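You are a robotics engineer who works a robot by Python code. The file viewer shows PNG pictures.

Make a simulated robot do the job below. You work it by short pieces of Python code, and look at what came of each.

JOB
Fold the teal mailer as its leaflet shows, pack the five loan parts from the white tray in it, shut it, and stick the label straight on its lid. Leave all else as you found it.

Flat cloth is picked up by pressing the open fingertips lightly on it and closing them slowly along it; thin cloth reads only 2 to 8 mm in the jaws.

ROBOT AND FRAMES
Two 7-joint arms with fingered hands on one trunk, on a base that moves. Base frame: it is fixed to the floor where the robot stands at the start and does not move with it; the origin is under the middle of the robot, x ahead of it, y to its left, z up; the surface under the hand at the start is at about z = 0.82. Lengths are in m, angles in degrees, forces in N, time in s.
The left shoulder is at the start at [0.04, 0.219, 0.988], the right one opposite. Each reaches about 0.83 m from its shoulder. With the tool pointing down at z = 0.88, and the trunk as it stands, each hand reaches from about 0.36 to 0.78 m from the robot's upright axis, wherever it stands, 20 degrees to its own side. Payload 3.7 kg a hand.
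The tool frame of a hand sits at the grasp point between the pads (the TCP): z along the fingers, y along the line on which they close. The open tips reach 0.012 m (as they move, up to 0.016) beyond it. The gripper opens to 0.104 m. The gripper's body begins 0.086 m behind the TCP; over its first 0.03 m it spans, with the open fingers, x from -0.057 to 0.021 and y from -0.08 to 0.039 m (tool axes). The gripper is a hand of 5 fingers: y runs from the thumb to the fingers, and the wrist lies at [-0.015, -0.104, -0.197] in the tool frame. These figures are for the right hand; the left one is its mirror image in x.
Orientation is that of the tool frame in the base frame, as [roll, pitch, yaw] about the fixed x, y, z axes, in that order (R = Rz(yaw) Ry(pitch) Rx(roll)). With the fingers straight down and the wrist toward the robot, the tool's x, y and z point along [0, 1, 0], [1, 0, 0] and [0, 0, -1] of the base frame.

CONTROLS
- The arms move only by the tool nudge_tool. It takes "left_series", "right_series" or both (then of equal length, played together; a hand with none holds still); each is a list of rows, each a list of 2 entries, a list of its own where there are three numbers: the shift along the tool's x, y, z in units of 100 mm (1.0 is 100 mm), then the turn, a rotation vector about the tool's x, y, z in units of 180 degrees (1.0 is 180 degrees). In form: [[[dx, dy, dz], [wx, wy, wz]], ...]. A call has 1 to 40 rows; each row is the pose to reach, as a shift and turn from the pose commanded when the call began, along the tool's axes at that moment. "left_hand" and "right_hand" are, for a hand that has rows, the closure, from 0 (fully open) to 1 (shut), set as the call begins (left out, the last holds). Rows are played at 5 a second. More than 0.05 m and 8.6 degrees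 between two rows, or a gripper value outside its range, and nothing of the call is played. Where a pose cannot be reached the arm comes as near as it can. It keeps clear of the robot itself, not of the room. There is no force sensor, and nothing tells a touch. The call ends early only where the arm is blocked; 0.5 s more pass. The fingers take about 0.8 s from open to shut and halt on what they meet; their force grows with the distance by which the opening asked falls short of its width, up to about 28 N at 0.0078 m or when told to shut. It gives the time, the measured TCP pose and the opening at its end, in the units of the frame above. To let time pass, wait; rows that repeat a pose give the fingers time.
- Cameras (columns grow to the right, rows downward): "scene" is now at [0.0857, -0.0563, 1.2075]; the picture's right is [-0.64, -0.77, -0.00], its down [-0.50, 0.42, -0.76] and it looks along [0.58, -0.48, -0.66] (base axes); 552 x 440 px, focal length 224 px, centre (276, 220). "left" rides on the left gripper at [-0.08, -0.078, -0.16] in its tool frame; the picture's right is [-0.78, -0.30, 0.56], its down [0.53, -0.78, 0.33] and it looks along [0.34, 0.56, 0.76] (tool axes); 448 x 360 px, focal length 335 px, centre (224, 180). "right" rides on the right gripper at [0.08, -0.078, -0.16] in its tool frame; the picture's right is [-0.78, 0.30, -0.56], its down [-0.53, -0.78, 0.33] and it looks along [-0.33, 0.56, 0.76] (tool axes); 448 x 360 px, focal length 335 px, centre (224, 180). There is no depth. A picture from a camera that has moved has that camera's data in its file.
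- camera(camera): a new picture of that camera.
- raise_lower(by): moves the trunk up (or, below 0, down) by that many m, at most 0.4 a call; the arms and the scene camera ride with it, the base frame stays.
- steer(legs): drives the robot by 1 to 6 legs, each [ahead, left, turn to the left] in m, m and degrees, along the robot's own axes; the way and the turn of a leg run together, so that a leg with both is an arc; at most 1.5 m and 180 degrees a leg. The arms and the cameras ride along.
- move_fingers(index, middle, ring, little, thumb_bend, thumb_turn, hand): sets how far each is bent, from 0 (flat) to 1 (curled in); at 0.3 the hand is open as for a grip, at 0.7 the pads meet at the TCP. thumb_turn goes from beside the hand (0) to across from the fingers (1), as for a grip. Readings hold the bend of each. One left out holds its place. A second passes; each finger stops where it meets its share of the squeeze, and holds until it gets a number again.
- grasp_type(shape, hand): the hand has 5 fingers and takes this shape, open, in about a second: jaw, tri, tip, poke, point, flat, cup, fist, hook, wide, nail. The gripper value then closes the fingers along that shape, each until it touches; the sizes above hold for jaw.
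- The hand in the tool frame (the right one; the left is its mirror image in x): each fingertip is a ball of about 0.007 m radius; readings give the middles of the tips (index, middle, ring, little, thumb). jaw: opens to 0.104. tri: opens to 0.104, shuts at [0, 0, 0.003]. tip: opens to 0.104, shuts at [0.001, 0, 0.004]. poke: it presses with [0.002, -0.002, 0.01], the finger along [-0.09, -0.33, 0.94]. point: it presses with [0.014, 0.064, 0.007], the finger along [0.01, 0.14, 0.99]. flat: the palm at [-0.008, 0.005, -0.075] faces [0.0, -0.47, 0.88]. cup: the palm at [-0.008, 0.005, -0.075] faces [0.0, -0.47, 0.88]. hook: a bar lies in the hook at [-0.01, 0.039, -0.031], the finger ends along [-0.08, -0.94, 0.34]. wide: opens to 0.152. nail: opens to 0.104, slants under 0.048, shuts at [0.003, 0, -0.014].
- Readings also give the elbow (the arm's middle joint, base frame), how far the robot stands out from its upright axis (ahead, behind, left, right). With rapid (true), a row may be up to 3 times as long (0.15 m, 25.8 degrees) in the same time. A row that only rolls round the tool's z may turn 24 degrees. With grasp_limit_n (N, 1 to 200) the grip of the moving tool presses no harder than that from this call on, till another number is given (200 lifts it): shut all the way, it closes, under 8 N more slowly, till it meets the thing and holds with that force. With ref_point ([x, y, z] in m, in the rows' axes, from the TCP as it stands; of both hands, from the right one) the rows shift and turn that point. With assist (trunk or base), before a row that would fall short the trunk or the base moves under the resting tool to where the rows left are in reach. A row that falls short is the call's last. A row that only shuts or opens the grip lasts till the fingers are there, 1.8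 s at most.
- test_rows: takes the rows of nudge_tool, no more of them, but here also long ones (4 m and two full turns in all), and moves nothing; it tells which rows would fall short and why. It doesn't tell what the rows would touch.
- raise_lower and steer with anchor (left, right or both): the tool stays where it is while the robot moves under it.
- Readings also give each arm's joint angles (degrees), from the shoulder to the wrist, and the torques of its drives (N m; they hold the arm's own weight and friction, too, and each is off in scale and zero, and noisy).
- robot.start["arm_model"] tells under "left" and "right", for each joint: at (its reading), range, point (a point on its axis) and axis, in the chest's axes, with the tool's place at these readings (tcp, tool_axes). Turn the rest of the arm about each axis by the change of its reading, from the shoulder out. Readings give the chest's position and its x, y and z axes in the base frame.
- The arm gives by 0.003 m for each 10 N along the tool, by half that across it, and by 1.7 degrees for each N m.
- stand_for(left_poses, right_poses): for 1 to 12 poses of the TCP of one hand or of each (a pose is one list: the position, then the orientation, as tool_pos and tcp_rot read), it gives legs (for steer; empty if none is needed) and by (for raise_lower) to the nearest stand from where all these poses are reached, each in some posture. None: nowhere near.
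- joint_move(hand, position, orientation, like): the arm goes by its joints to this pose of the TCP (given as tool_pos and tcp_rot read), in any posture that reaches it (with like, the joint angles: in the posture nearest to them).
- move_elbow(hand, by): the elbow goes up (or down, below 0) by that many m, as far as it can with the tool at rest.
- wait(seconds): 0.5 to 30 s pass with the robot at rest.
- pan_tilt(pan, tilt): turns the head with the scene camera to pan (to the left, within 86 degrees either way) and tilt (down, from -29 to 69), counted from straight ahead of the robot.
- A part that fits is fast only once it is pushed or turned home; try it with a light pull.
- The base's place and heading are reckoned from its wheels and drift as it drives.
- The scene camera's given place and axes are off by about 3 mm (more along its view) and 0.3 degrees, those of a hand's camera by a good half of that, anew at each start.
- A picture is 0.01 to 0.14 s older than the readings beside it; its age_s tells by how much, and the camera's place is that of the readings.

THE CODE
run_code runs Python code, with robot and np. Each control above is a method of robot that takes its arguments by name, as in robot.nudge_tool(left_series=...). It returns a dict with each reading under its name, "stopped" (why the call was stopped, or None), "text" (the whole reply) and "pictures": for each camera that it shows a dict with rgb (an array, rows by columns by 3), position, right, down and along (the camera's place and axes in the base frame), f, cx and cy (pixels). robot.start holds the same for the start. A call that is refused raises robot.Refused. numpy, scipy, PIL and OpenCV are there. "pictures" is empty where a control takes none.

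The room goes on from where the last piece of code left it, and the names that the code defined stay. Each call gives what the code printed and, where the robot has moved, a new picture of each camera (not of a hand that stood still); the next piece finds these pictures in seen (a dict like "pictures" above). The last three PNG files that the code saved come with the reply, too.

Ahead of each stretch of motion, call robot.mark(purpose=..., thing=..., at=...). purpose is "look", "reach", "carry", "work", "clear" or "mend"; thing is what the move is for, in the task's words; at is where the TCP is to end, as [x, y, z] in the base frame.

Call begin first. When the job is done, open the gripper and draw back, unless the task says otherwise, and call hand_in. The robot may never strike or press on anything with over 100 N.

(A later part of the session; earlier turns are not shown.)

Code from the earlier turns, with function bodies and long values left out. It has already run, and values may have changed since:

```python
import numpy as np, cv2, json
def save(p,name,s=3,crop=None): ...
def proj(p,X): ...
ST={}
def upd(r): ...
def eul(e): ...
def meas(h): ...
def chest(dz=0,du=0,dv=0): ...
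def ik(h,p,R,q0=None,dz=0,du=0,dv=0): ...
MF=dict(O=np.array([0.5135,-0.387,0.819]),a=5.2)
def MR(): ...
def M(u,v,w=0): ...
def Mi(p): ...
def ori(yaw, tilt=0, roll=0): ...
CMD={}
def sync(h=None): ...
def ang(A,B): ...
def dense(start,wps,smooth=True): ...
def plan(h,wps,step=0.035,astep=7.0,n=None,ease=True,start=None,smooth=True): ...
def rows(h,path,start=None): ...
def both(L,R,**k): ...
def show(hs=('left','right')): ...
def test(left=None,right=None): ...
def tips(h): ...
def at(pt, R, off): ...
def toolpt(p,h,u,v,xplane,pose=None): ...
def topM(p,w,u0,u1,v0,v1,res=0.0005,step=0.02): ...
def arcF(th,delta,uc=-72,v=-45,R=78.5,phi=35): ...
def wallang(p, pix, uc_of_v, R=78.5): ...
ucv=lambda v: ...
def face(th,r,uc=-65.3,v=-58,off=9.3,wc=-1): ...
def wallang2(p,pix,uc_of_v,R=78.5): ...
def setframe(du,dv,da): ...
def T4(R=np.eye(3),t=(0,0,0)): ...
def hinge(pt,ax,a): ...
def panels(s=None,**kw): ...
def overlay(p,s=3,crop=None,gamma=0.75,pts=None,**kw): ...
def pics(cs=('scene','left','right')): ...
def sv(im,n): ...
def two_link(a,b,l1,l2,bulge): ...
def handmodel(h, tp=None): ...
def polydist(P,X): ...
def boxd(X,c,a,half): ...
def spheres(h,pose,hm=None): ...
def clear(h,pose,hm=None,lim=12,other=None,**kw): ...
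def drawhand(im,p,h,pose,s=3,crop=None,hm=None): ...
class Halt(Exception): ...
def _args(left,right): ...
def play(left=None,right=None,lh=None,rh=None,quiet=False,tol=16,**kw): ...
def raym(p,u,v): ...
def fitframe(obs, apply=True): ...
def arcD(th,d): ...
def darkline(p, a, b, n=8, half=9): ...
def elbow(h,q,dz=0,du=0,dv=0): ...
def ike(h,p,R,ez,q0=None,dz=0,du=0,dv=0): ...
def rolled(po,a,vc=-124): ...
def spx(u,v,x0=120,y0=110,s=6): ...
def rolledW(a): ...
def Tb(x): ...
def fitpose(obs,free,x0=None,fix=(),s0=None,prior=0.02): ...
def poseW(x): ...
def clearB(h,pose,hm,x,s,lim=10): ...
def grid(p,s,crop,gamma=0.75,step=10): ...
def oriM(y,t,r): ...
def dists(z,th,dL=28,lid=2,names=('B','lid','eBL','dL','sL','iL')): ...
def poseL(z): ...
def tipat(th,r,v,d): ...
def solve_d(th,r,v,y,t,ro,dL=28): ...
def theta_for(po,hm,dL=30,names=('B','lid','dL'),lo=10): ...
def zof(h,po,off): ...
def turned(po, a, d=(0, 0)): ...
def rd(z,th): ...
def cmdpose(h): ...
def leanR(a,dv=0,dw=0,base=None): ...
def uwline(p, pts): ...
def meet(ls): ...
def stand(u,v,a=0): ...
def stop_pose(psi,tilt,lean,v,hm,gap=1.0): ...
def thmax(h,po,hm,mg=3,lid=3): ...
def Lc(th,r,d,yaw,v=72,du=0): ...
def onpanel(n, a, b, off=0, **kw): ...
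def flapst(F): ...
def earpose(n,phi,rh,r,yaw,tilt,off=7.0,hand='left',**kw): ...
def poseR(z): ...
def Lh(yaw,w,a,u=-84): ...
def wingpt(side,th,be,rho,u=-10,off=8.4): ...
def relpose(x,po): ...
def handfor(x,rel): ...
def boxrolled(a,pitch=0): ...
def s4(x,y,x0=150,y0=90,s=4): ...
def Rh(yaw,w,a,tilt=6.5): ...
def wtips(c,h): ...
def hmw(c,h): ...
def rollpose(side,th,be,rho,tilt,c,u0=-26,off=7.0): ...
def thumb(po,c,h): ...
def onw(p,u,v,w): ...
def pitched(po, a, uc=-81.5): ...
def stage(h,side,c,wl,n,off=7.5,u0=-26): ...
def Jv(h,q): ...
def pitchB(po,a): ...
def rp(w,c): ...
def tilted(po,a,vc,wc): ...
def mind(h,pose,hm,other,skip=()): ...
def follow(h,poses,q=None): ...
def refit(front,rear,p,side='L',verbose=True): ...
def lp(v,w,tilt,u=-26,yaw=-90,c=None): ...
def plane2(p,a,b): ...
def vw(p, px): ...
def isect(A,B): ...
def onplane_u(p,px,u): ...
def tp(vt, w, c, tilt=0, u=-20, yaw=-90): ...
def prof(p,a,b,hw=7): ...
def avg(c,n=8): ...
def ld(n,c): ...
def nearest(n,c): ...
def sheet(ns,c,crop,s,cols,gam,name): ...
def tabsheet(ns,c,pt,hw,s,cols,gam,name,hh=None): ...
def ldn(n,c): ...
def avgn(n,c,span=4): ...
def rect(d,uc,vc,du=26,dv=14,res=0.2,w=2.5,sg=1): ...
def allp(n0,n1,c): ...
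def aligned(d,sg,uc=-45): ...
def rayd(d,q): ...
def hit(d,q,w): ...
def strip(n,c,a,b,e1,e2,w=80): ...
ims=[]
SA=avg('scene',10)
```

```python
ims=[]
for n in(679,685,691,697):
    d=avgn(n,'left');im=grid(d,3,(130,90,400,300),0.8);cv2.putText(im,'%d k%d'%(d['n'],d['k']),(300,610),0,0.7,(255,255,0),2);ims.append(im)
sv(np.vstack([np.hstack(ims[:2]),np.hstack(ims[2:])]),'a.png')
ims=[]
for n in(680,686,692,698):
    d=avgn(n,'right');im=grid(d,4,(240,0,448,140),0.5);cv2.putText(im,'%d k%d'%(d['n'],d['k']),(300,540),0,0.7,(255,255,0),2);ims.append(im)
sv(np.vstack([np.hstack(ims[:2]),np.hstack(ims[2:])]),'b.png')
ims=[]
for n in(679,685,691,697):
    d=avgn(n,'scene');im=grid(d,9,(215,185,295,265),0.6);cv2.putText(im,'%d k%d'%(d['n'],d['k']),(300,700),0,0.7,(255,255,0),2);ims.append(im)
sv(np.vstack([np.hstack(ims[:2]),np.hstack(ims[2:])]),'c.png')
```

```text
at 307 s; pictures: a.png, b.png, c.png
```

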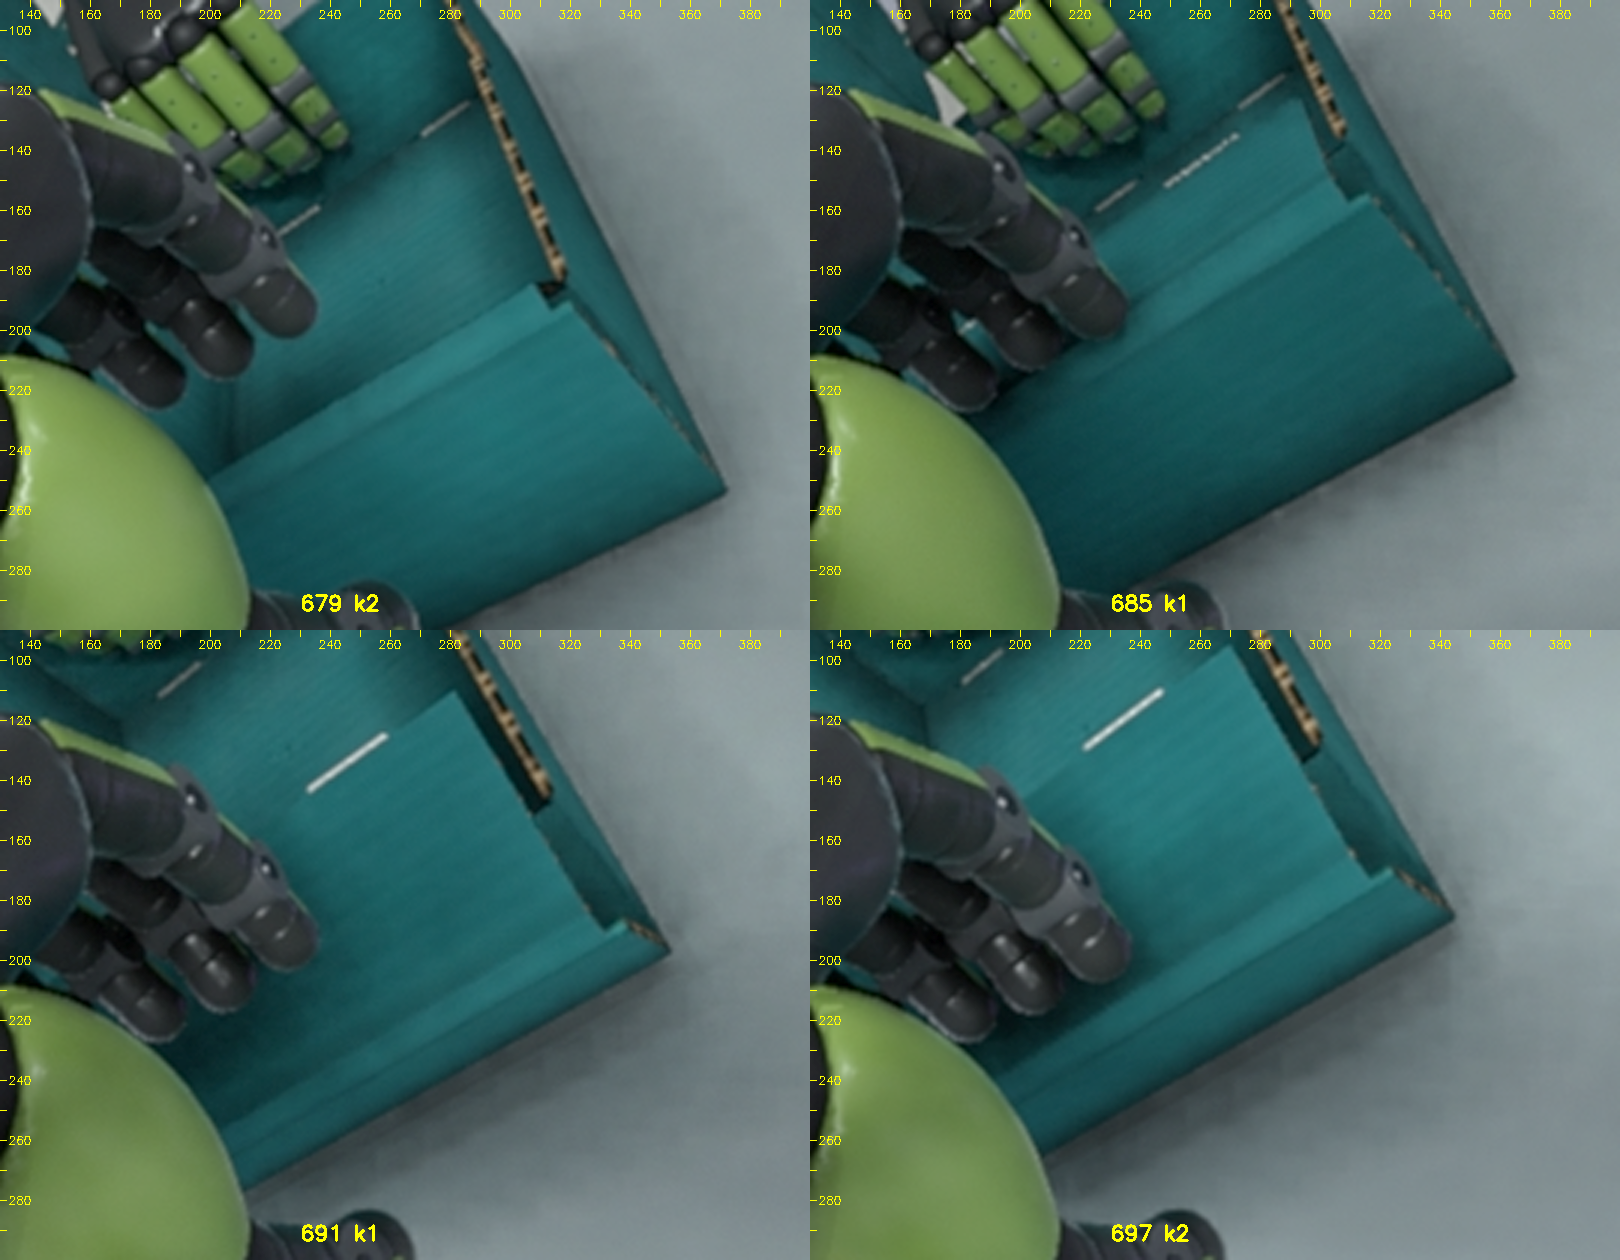

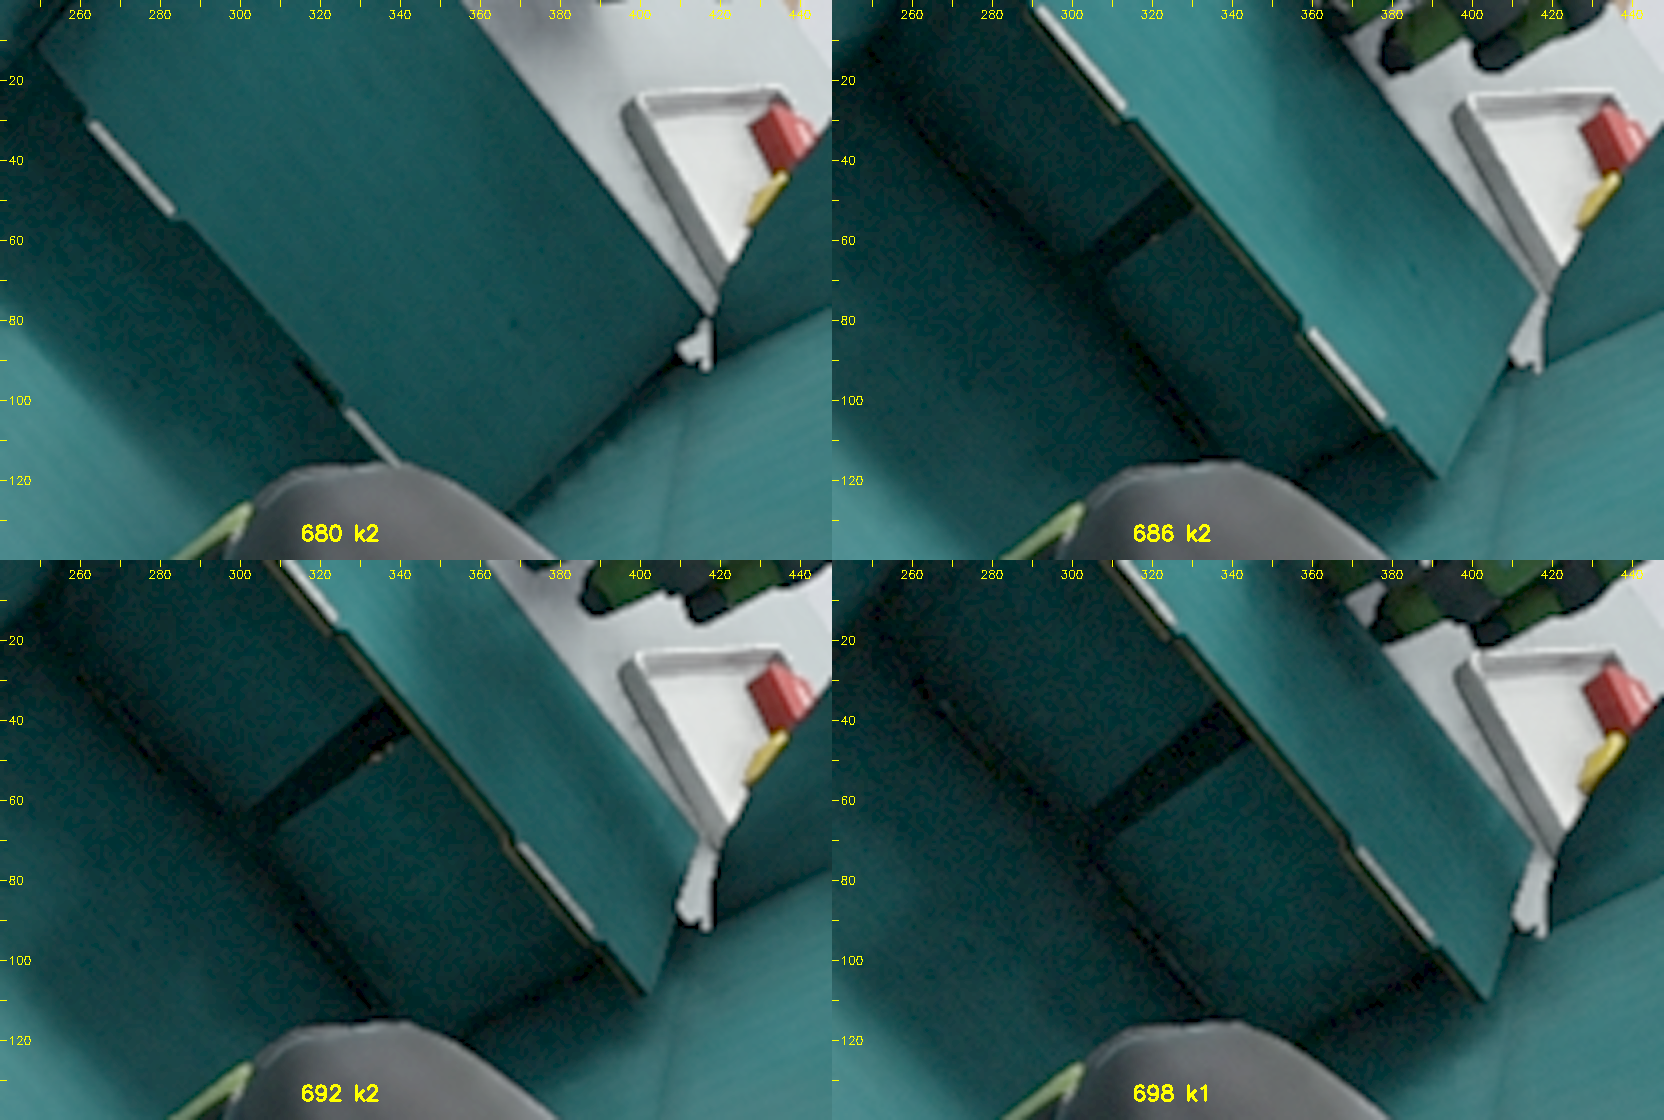

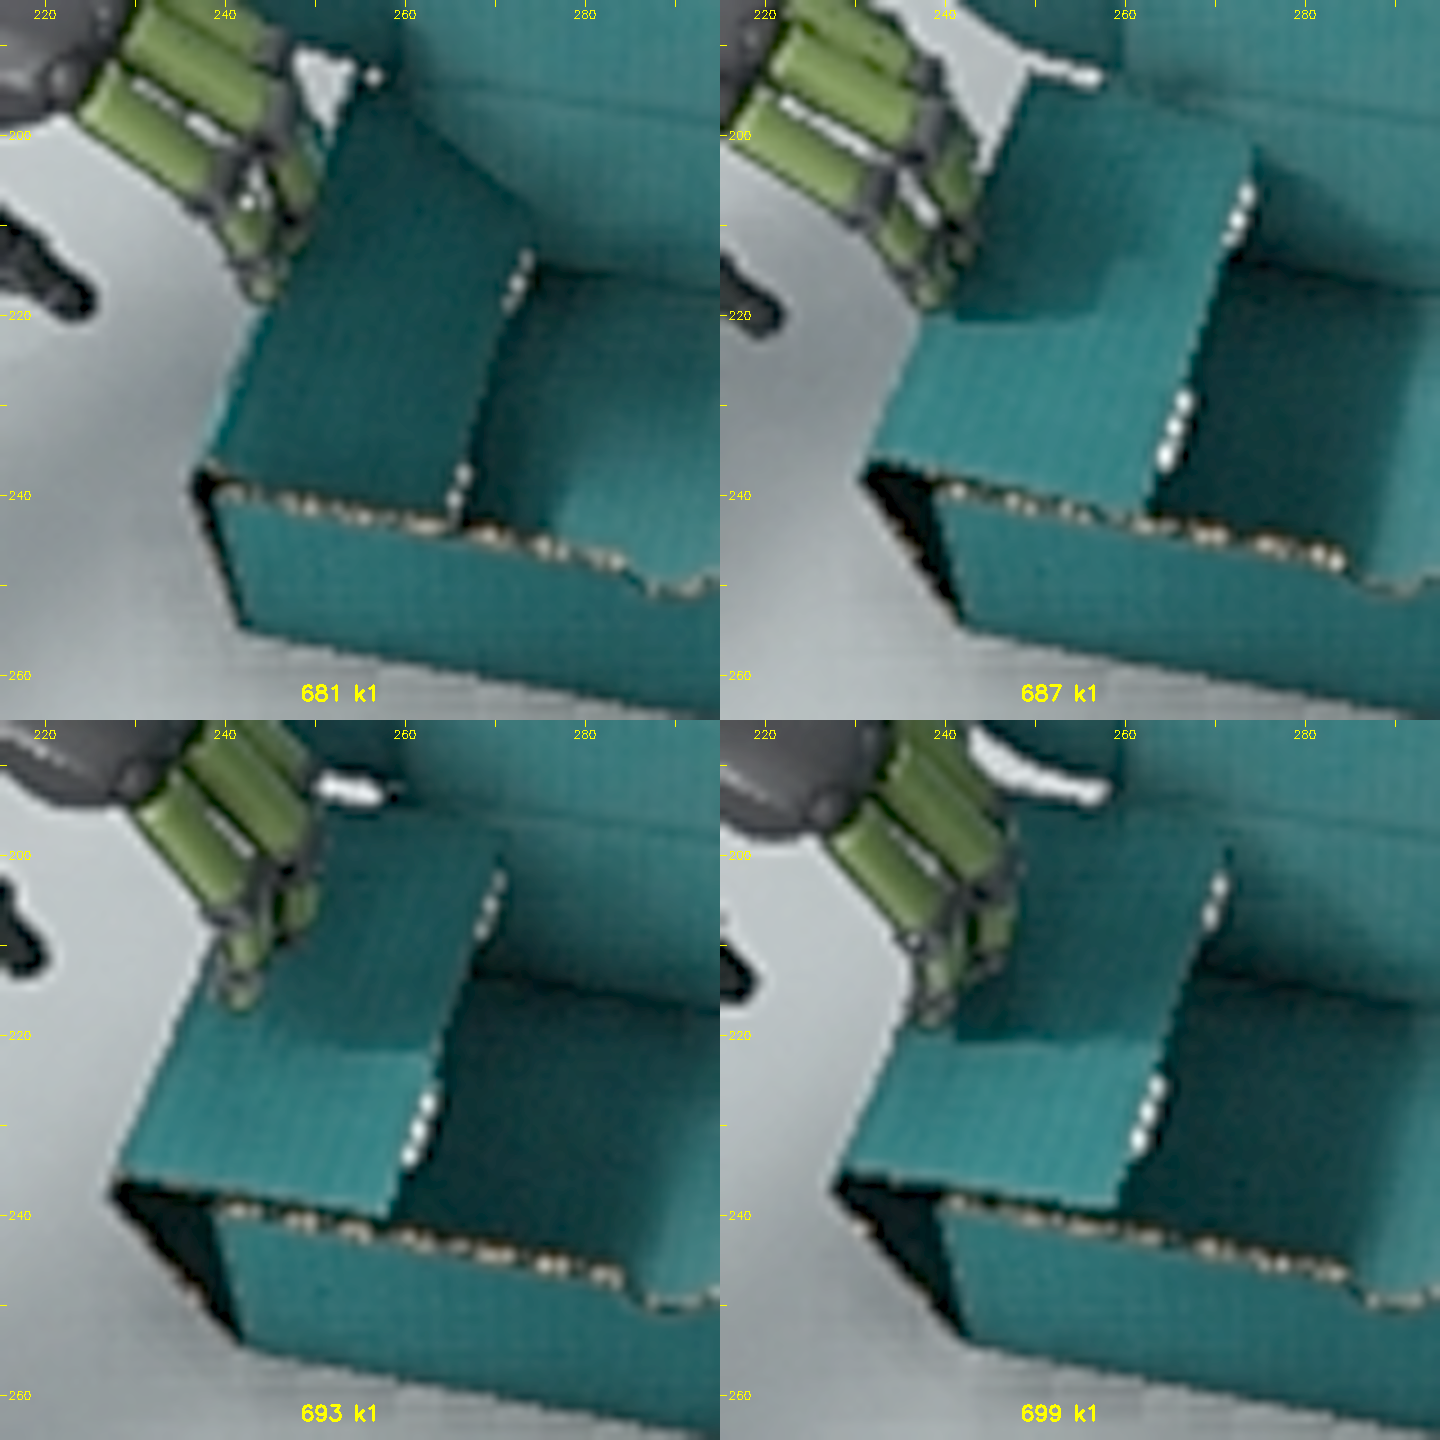

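```python
def stripw(n,c,A,B,E,show_=None,w=80):
    # A notch corner, B inner front corner, E a far point on the inner edge
    d=avgn(n,c,6);pA=hit(d,A,w);ud=hit(d,E,w)-hit(d,B,w);ud/=np.linalg.norm(ud)
    r=rayd(d,A);rp=r-ud*(r@ud);rp/=np.linalg.norm(rp);nn=np.cross(ud,rp);nn*=np.sign(nn@(rayd(d,B)-r))
    el=np.degrees(np.arcsin(-rp[2]))
    if rp@MR()[:,1]*(1 if c=='left' else -1)>0: el=180-el
    us=np.arange(-8,14,0.1);ns=np.arange(-5,12,0.1)
    U,N=np.meshgrid(us,ns[::-1]);P=pA+(U[...,None]*ud+N[...,None]*nn)/1000
    D=P-d['position'];z=D@d['along'];x=d['cx']+d['f']*(D@d['right'])/z;y=d['cy']+d['f']*(D@d['down'])/z
    im=cv2.remap(d['rgb'].astype(np.float32),(x-.5).astype(np.float32),(y-.5).astype(np.float32),cv2.INTER_CUBIC)
    g=im[::-1,:,1]+im[::-1,:,2]
    def edge(u0,u1,n0,n1):
        pr=g[:,(us>u0)&(us<u1)].mean(1);dd=np.abs(np.gradient(cv2.GaussianBlur(pr[:,None],(0,0),2)[:,0]));dd[(ns<n0)|(ns>n1)]=0;return ns[dd.argmax()]
    e1=edge(-2.8,-1.2,-1.3,1.3);e2=edge(2.5,9,4,9)
    im=(255*(np.clip(im,0,255)/255)**0.6).astype(np.uint8)
    for e,x0,x1 in((e1,52,68),(e2,105,170)): y=int((12-e)*10)-1;cv2.line(im,(x0,y),(x1,y),(255,0,0))
    im=cv2.resize(im,None,fx=1.7,fy=1.7);cv2.putText(im,'%d el%.0f %.2f'%(d['n'],el,e2-e1),(5,280),0,0.7,(255,255,0),2)
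    print(d['n'],c,'el %.1f'%el,'app %.2f'%(e2-e1),'A',Mi(pA).round(1));return im
ims=[stripw(*a) for a in[(707,'left',(301.5,169.5),(292.5,156.5),(259,177.5)),(711,'left',(291,153.7),(282.5,141),(246,164.5)),(717,'left',(295.5,163),(286,149.5),(247,175)),
(667,'left',(298.5,218),(290.5,206.5),(270,215.5)),(673,'left',(302.5,225.5),(294,214),(270,225)),(649,'left',(271.5,172),(260,160),(240,176.5)),(644,'left',(261,139),(252.5,128.5),(227,147)),
(679,'left',(313,193),(307.5,184.5),(201,248)),
(662,'right',(121,102.5),(131,92.5),(175,133)),(716,'right',(120.5,103.3),(130,93.5),(177,135.5)),(622,'right',(159.5,131.5),(166,120),(216,154)),(645,'right',(202.5,162.5),(208,150),(235,167))]]
sv(np.vstack([np.hstack(ims[i:i+4]) for i in(0,4,8)]),'a.png')
sheet([540,559,596,611,621,626,631,637,661],'left',(200,90,360,230),3,3,0.7,'b.png')
sheet([557,565,576,586,597,603,612,617,627],'right',(90,40,250,180),3,3,0.5,'c.png')
```

```text
707 left el 58.1 app 6.40 A [-79.3 114.4  80. ]
711 left el 54.9 app 6.30 A [-79.1 117.5  80. ]
717 left el 56.4 app 6.50 A [-79.  121.4  80. ]
667 left el 86.1 app 6.80 A [-80.6 123.1  80. ]
673 left el 81.5 app 5.50 A [-78.6 125.9  80. ]
649 left el 68.1 app 6.50 A [-81.9 114.5  80. ]
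644 left el 40.5 app 6.00 A [-83.3 110.1  80. ]
679 left el 39.2 app 6.30 A [-77.8 129.6  80. ]
662 right el 53.6 app 5.80 A [ -81.1 -123.    80. ]
716 right el 53.7 app 4.80 A [ -80.7 -124.7   80. ]
622 right el 52.3 app 5.60 A [ -78.1 -132.3   80. ]
645 right el 53.2 app 5.30 A [ -55.1 -129.3   80. ]
at 307 s; pictures: a.png, b.png, c.png
```

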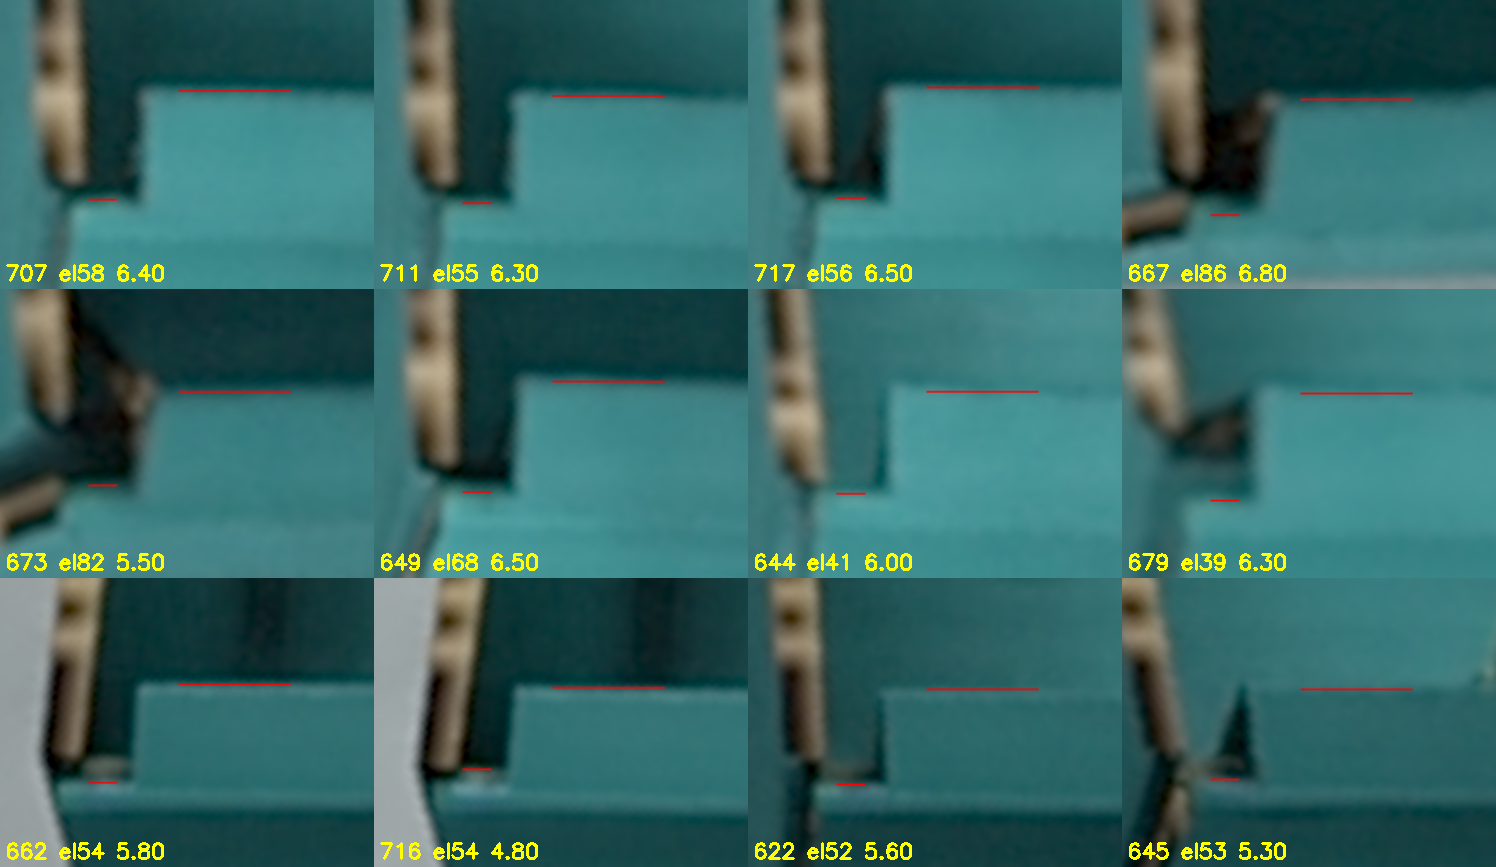

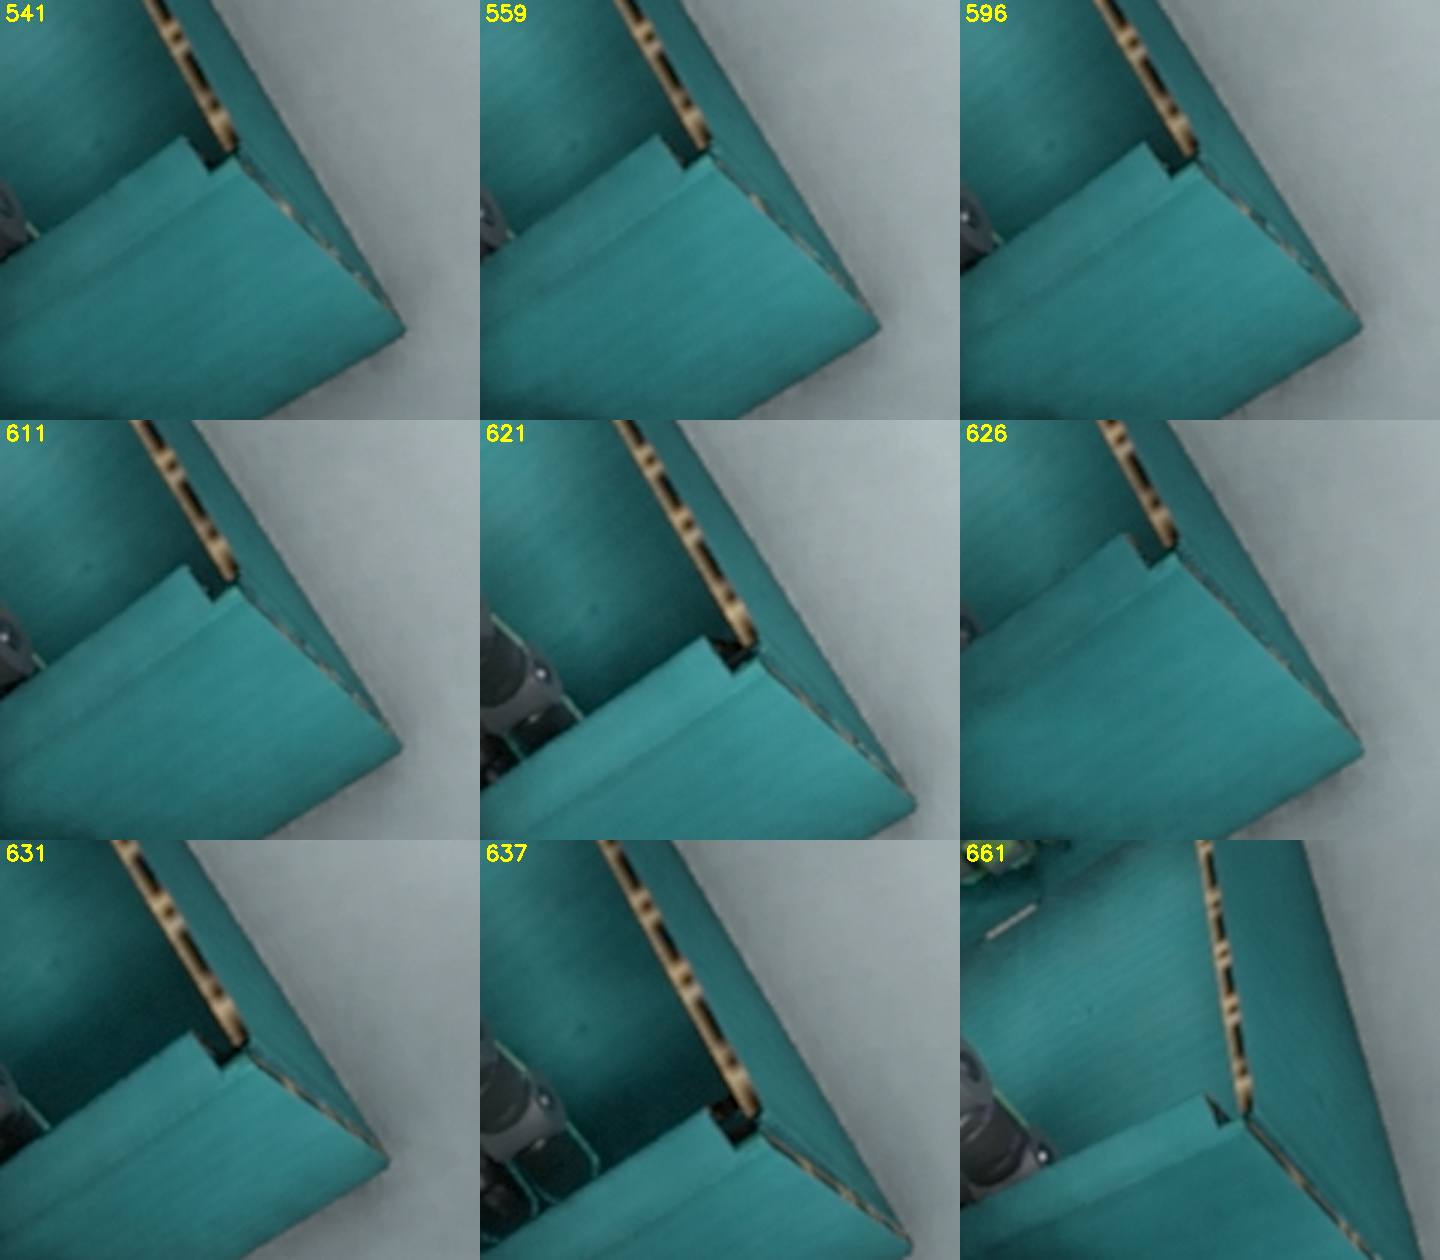

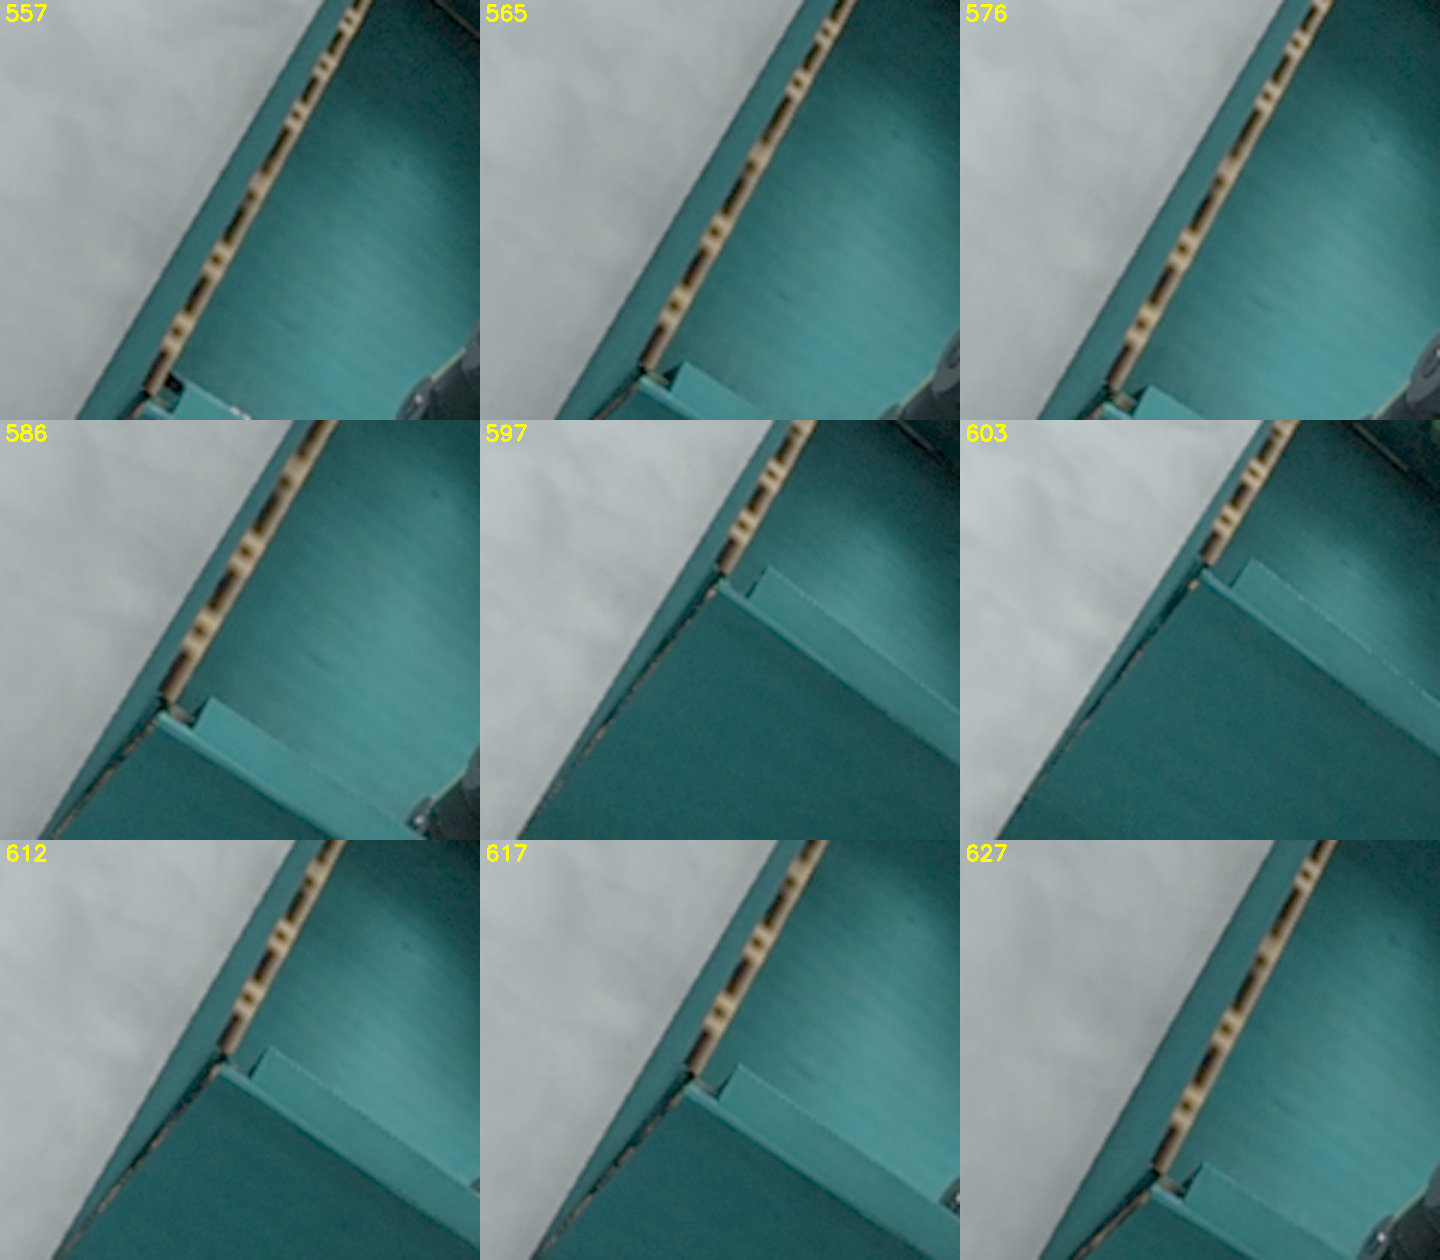

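```python
PALM=np.array([0.008,0.005,-0.075]);PN=np.array([0,-0.47,0.88])/np.hypot(.47,.88);PD=np.array([0,PN[2],-PN[1]])
def palmpose(v,w,tilt,u=-12,yaw=-90,d=8): return at(M(u,v,w),ori(yaw,tilt,0),PALM+PD*d/1000)
po=palmpose(121,80,20);print(Mi(po[0]).round(1))
print(robot.test_rows(**_args(plan('left',[palmpose(121,95,20),palmpose(121,72,20)]),None))['text'][:400])
robot.mark(purpose='mend',thing="the mailer's left wall (press its tabs down into the slots)",at=po[0].round(3).tolist())
upd(robot.move_fingers(hand='left',thumb_bend=0.12,thumb_turn=0.45))
print(ST['left_bend'],ST['left_fingertips']);print(tips('left').round(1));show()
```

```text
[-20.  108.    8.9]
every row is in reach
left fingertips at the last pose, as now bent (base frame): [[0.424, -0.381, 0.831], [0.44, -0.381, 0.83], [0.456, -0.381, 0.831], [0.471, -0.379, 0.842], [0.43, -0.343, 0.816]]
[0.57, 0.58, 0.57, 0.56, 0.18, 0.68] [[-0.005, 0.0272, -0.0003], [0.0111, 0.0244, 0.0016], [0.027, 0.0257, -0.0002], [0.042, 0.0273, -0.0124], [-0.0488, -0.0684, -0.0119]]
[[-24.6  88.3  40.5]
 [ -8.5  91.   38.5]
 [  7.4  89.7  40.3]
 [ 22.4  88.6  52.6]
 [-68.3 184.3  48.6]]
left M [-19.5 115.5  39.2] err [0.5 1.  0.9] aerr 0.1 gap 0.0902 q [69.3, 37.9, -74.6, 87.7, 105.7, -68.1, -57.4] tq [12.8, 2.29, 7.6, 2.56, 0.48, 0.32, -0.15]
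right M [   2.  -119.5   36.5] err [ 0.3 -1.3  0.5] aerr 0.3 gap 0.0039 q [80.7, 49.5, -92.6, 95.3, 113.4, -56.6, -55.8] tq [14.0, 0.98, 6.99, 0.24, 0.35, 0.32, 0.04]
at 308 s; pictures: scene, left
```

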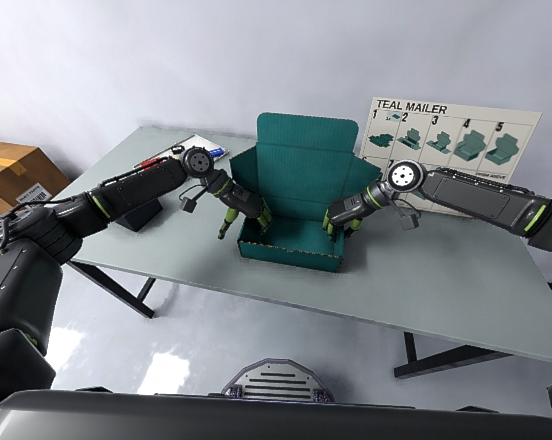

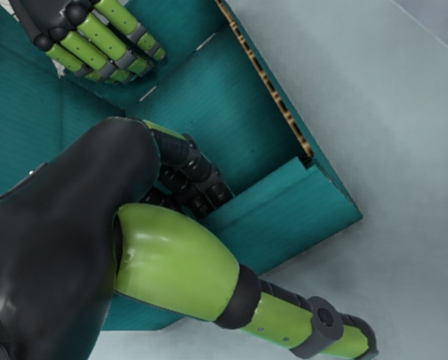

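```python
r=robot.camera(camera='left');print(r.keys());upd(r)
print(ST['left_bend'],ST['left_fingertips']);print(tips('left').round(1))
t=np.array(ST['left_fingertips'][4]);print('thumb at press',Mi(po[0]+po[1]@t).round(1))
save(r['pictures']['left'],'a.png',2)
```

```text
dict_keys(['stopped', 'text', 'taken', 'pictures'])
[0.57, 0.58, 0.57, 0.56, 0.18, 0.68] [[-0.005, 0.0272, -0.0003], [0.0111, 0.0244, 0.0016], [0.027, 0.0257, -0.0002], [0.042, 0.0273, -0.0124], [-0.0488, -0.0684, -0.0119]]
[[-24.6  88.3  40.5]
 [ -8.5  91.   38.5]
 [  7.4  89.7  40.3]
 [ 22.4  88.6  52.6]
 [-68.3 184.3  48.6]]
thumb at press [-68.8 176.3  -3.3]
at 308 s; pictures: a.png
```

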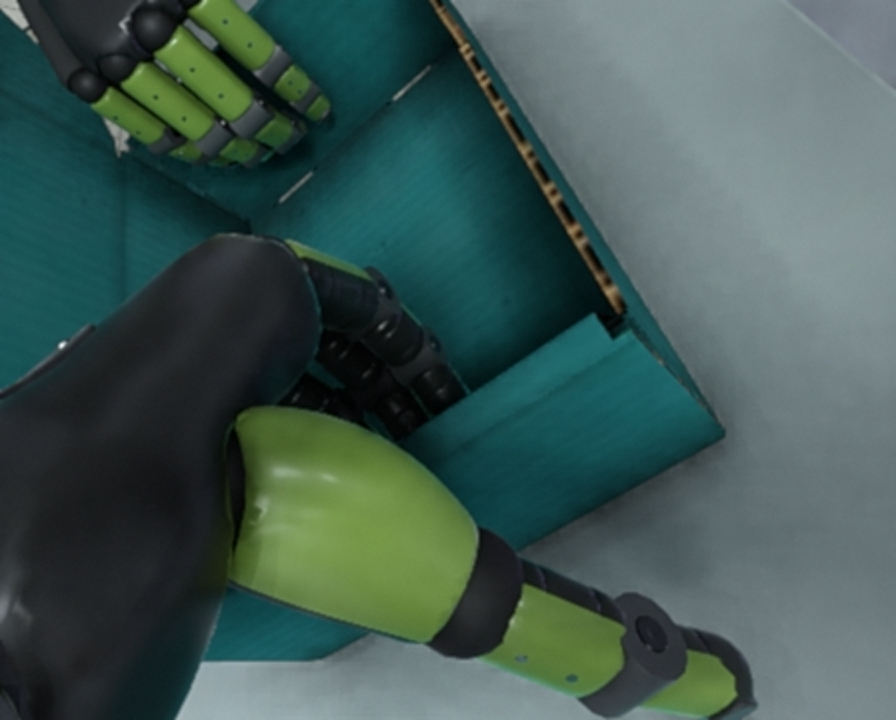

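```python
d=r['pictures']['left'];d={**d,**{k:np.array(d[k]) for k in('position','right','down','along')}}
print('notch',Mi(hit(d,(307.5,169),80)).round(1),'crease2',Mi(hit(d,(298,156),84)).round(1),Mi(hit(d,(235,196),84)).round(1),'foot',Mi(hit(d,(362,217),0.5)).round(1))
print(Mi(CMD['left'][0]))
r=play(left=plan('left',[palmpose(122,96,20)],step=0.012,astep=4))
print(ST['left_bend'],ST['left_fingertips']);print(tips('left').round(1))
t=np.array(ST['left_fingertips'][4]);print('thumb at press',Mi(po[0]+po[1]@t).round(1))
PP=pics();save(PP['left'],'a.png',2);sv(grid(PP['right'],4,(220,0,448,150),0.5),'b.png');sv(grid(PP['scene'],6,(180,150,320,280),0.7),'c.png')
```

```text
notch [-83.  125.7  80. ] crease2 [-82.8 120.6  84. ] [-50.9 119.9  84. ] foot [-85.3 123.4   0.5]
[-20.         114.46537119  38.3427986 ]
left M [-18.8 110.3  25.7] err [1.2 1.3 0.8] aerr 0.3 gap 0.1043 q [59.0, 39.8, -67.1, 81.7, 120.7, -64.9, -75.1] tq [12.22, 3.51, 7.01, 3.75, 0.7, 0.28, -0.07]
[0.57, 0.58, 0.58, 0.56, 0.23, 0.44] [[-0.005, 0.0272, -0.0003], [0.0111, 0.0244, 0.0016], [0.0269, 0.0249, -0.0002], [0.042, 0.0273, -0.0124], [-0.0783, -0.0622, -0.0299]]
[[-23.9  84.8  35.3]
 [ -7.8  86.8  32.6]
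 [  8.   87.   34.6]
 [ 23.1  88.9  46.9]
 [-97.2 178.9  32. ]]
thumb at press [-98.3 176.6  15.8]
at 310 s; pictures: scene, left, a.png, b.png, c.png
```

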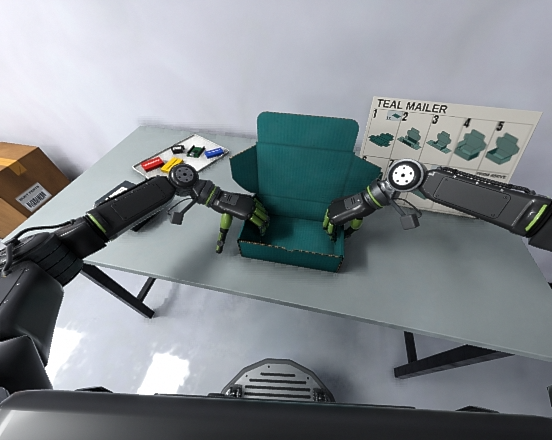

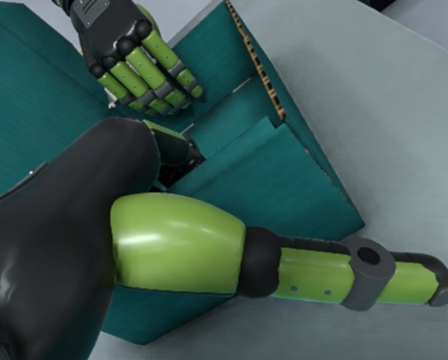

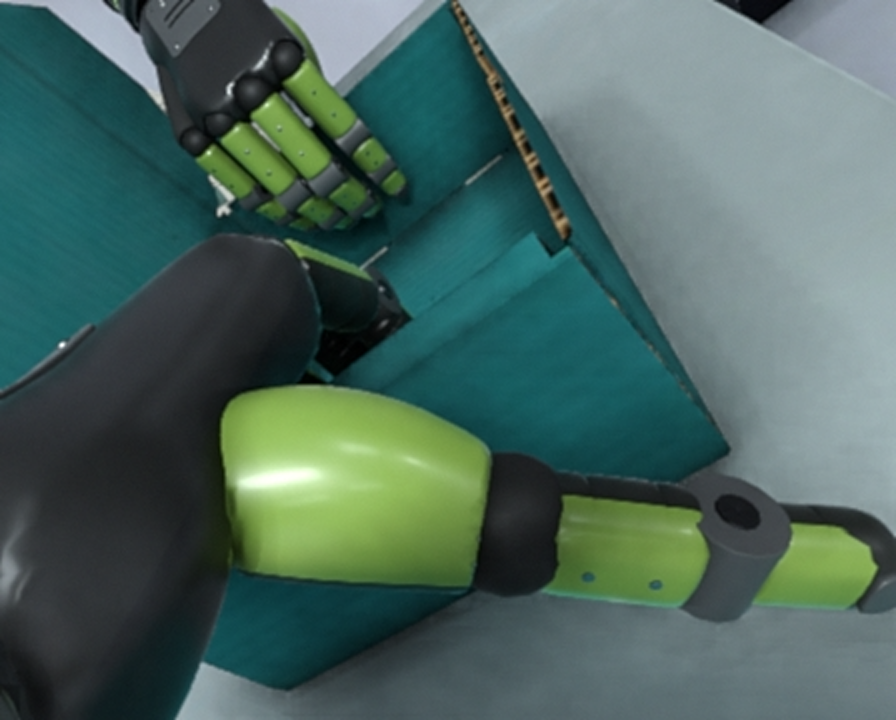

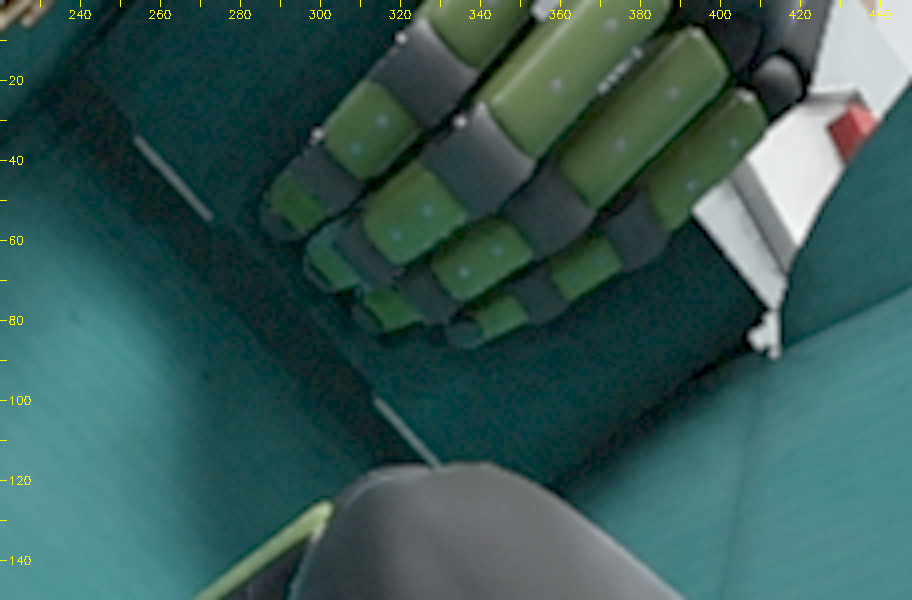

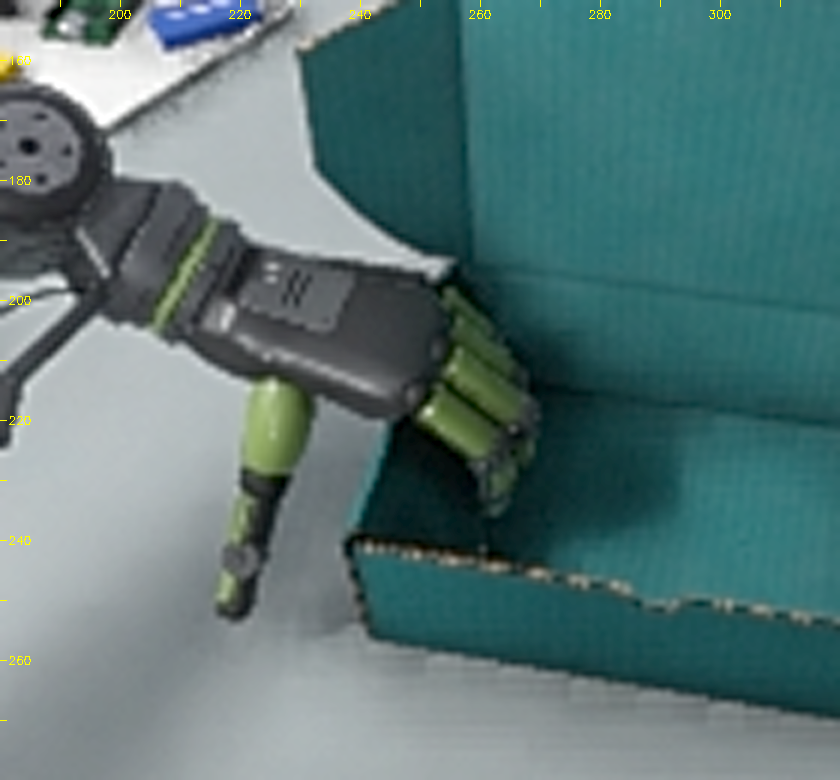

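```python
upd(robot.move_fingers(hand='left',index=0.73,middle=0.73,ring=0.73,little=0.73,thumb_turn=0.3))
print(ST['left_bend'],ST['left_fingertips']);print(tips('left').round(1));show()
PP=pics();save(PP['left'],'a.png',2);sv(grid(PP['right'],4,(220,0,448,150),0.5),'b.png')
```

```text
[0.73, 0.73, 0.74, 0.74, 0.21, 0.34] [[-0.0055, -0.0001, 0.0001], [0.0099, 0.0014, -0.0015], [0.025, -0.0032, -0.0051], [0.0375, 0.0, -0.0163], [-0.0915, -0.0558, -0.0469]]
[[ -24.5  109.3   24.8]
 [  -9.1  108.5   26.8]
 [   6.   114.    28.6]
 [  18.5  114.8   40.3]
 [-110.4  177.8   49.8]]
left M [-19.  109.3  24.9] err [ 1.   0.3 -0. ] aerr 0.2 gap 0.098 q [59.1, 39.6, -67.2, 81.6, 120.7, -65.1, -75.0] tq [12.7, 4.28, 7.81, 3.14, 0.71, 0.26, -0.11]
right M [   2.  -118.9   35.3] err [ 0.3 -0.7 -0.7] aerr 0.4 gap 0.0051 q [80.9, 49.4, -92.5, 95.4, 113.4, -56.8, -55.7] tq [14.01, 1.73, 6.77, 0.04, 0.19, 0.08, 0.02]
at 312 s; pictures: scene, left, a.png, b.png
```

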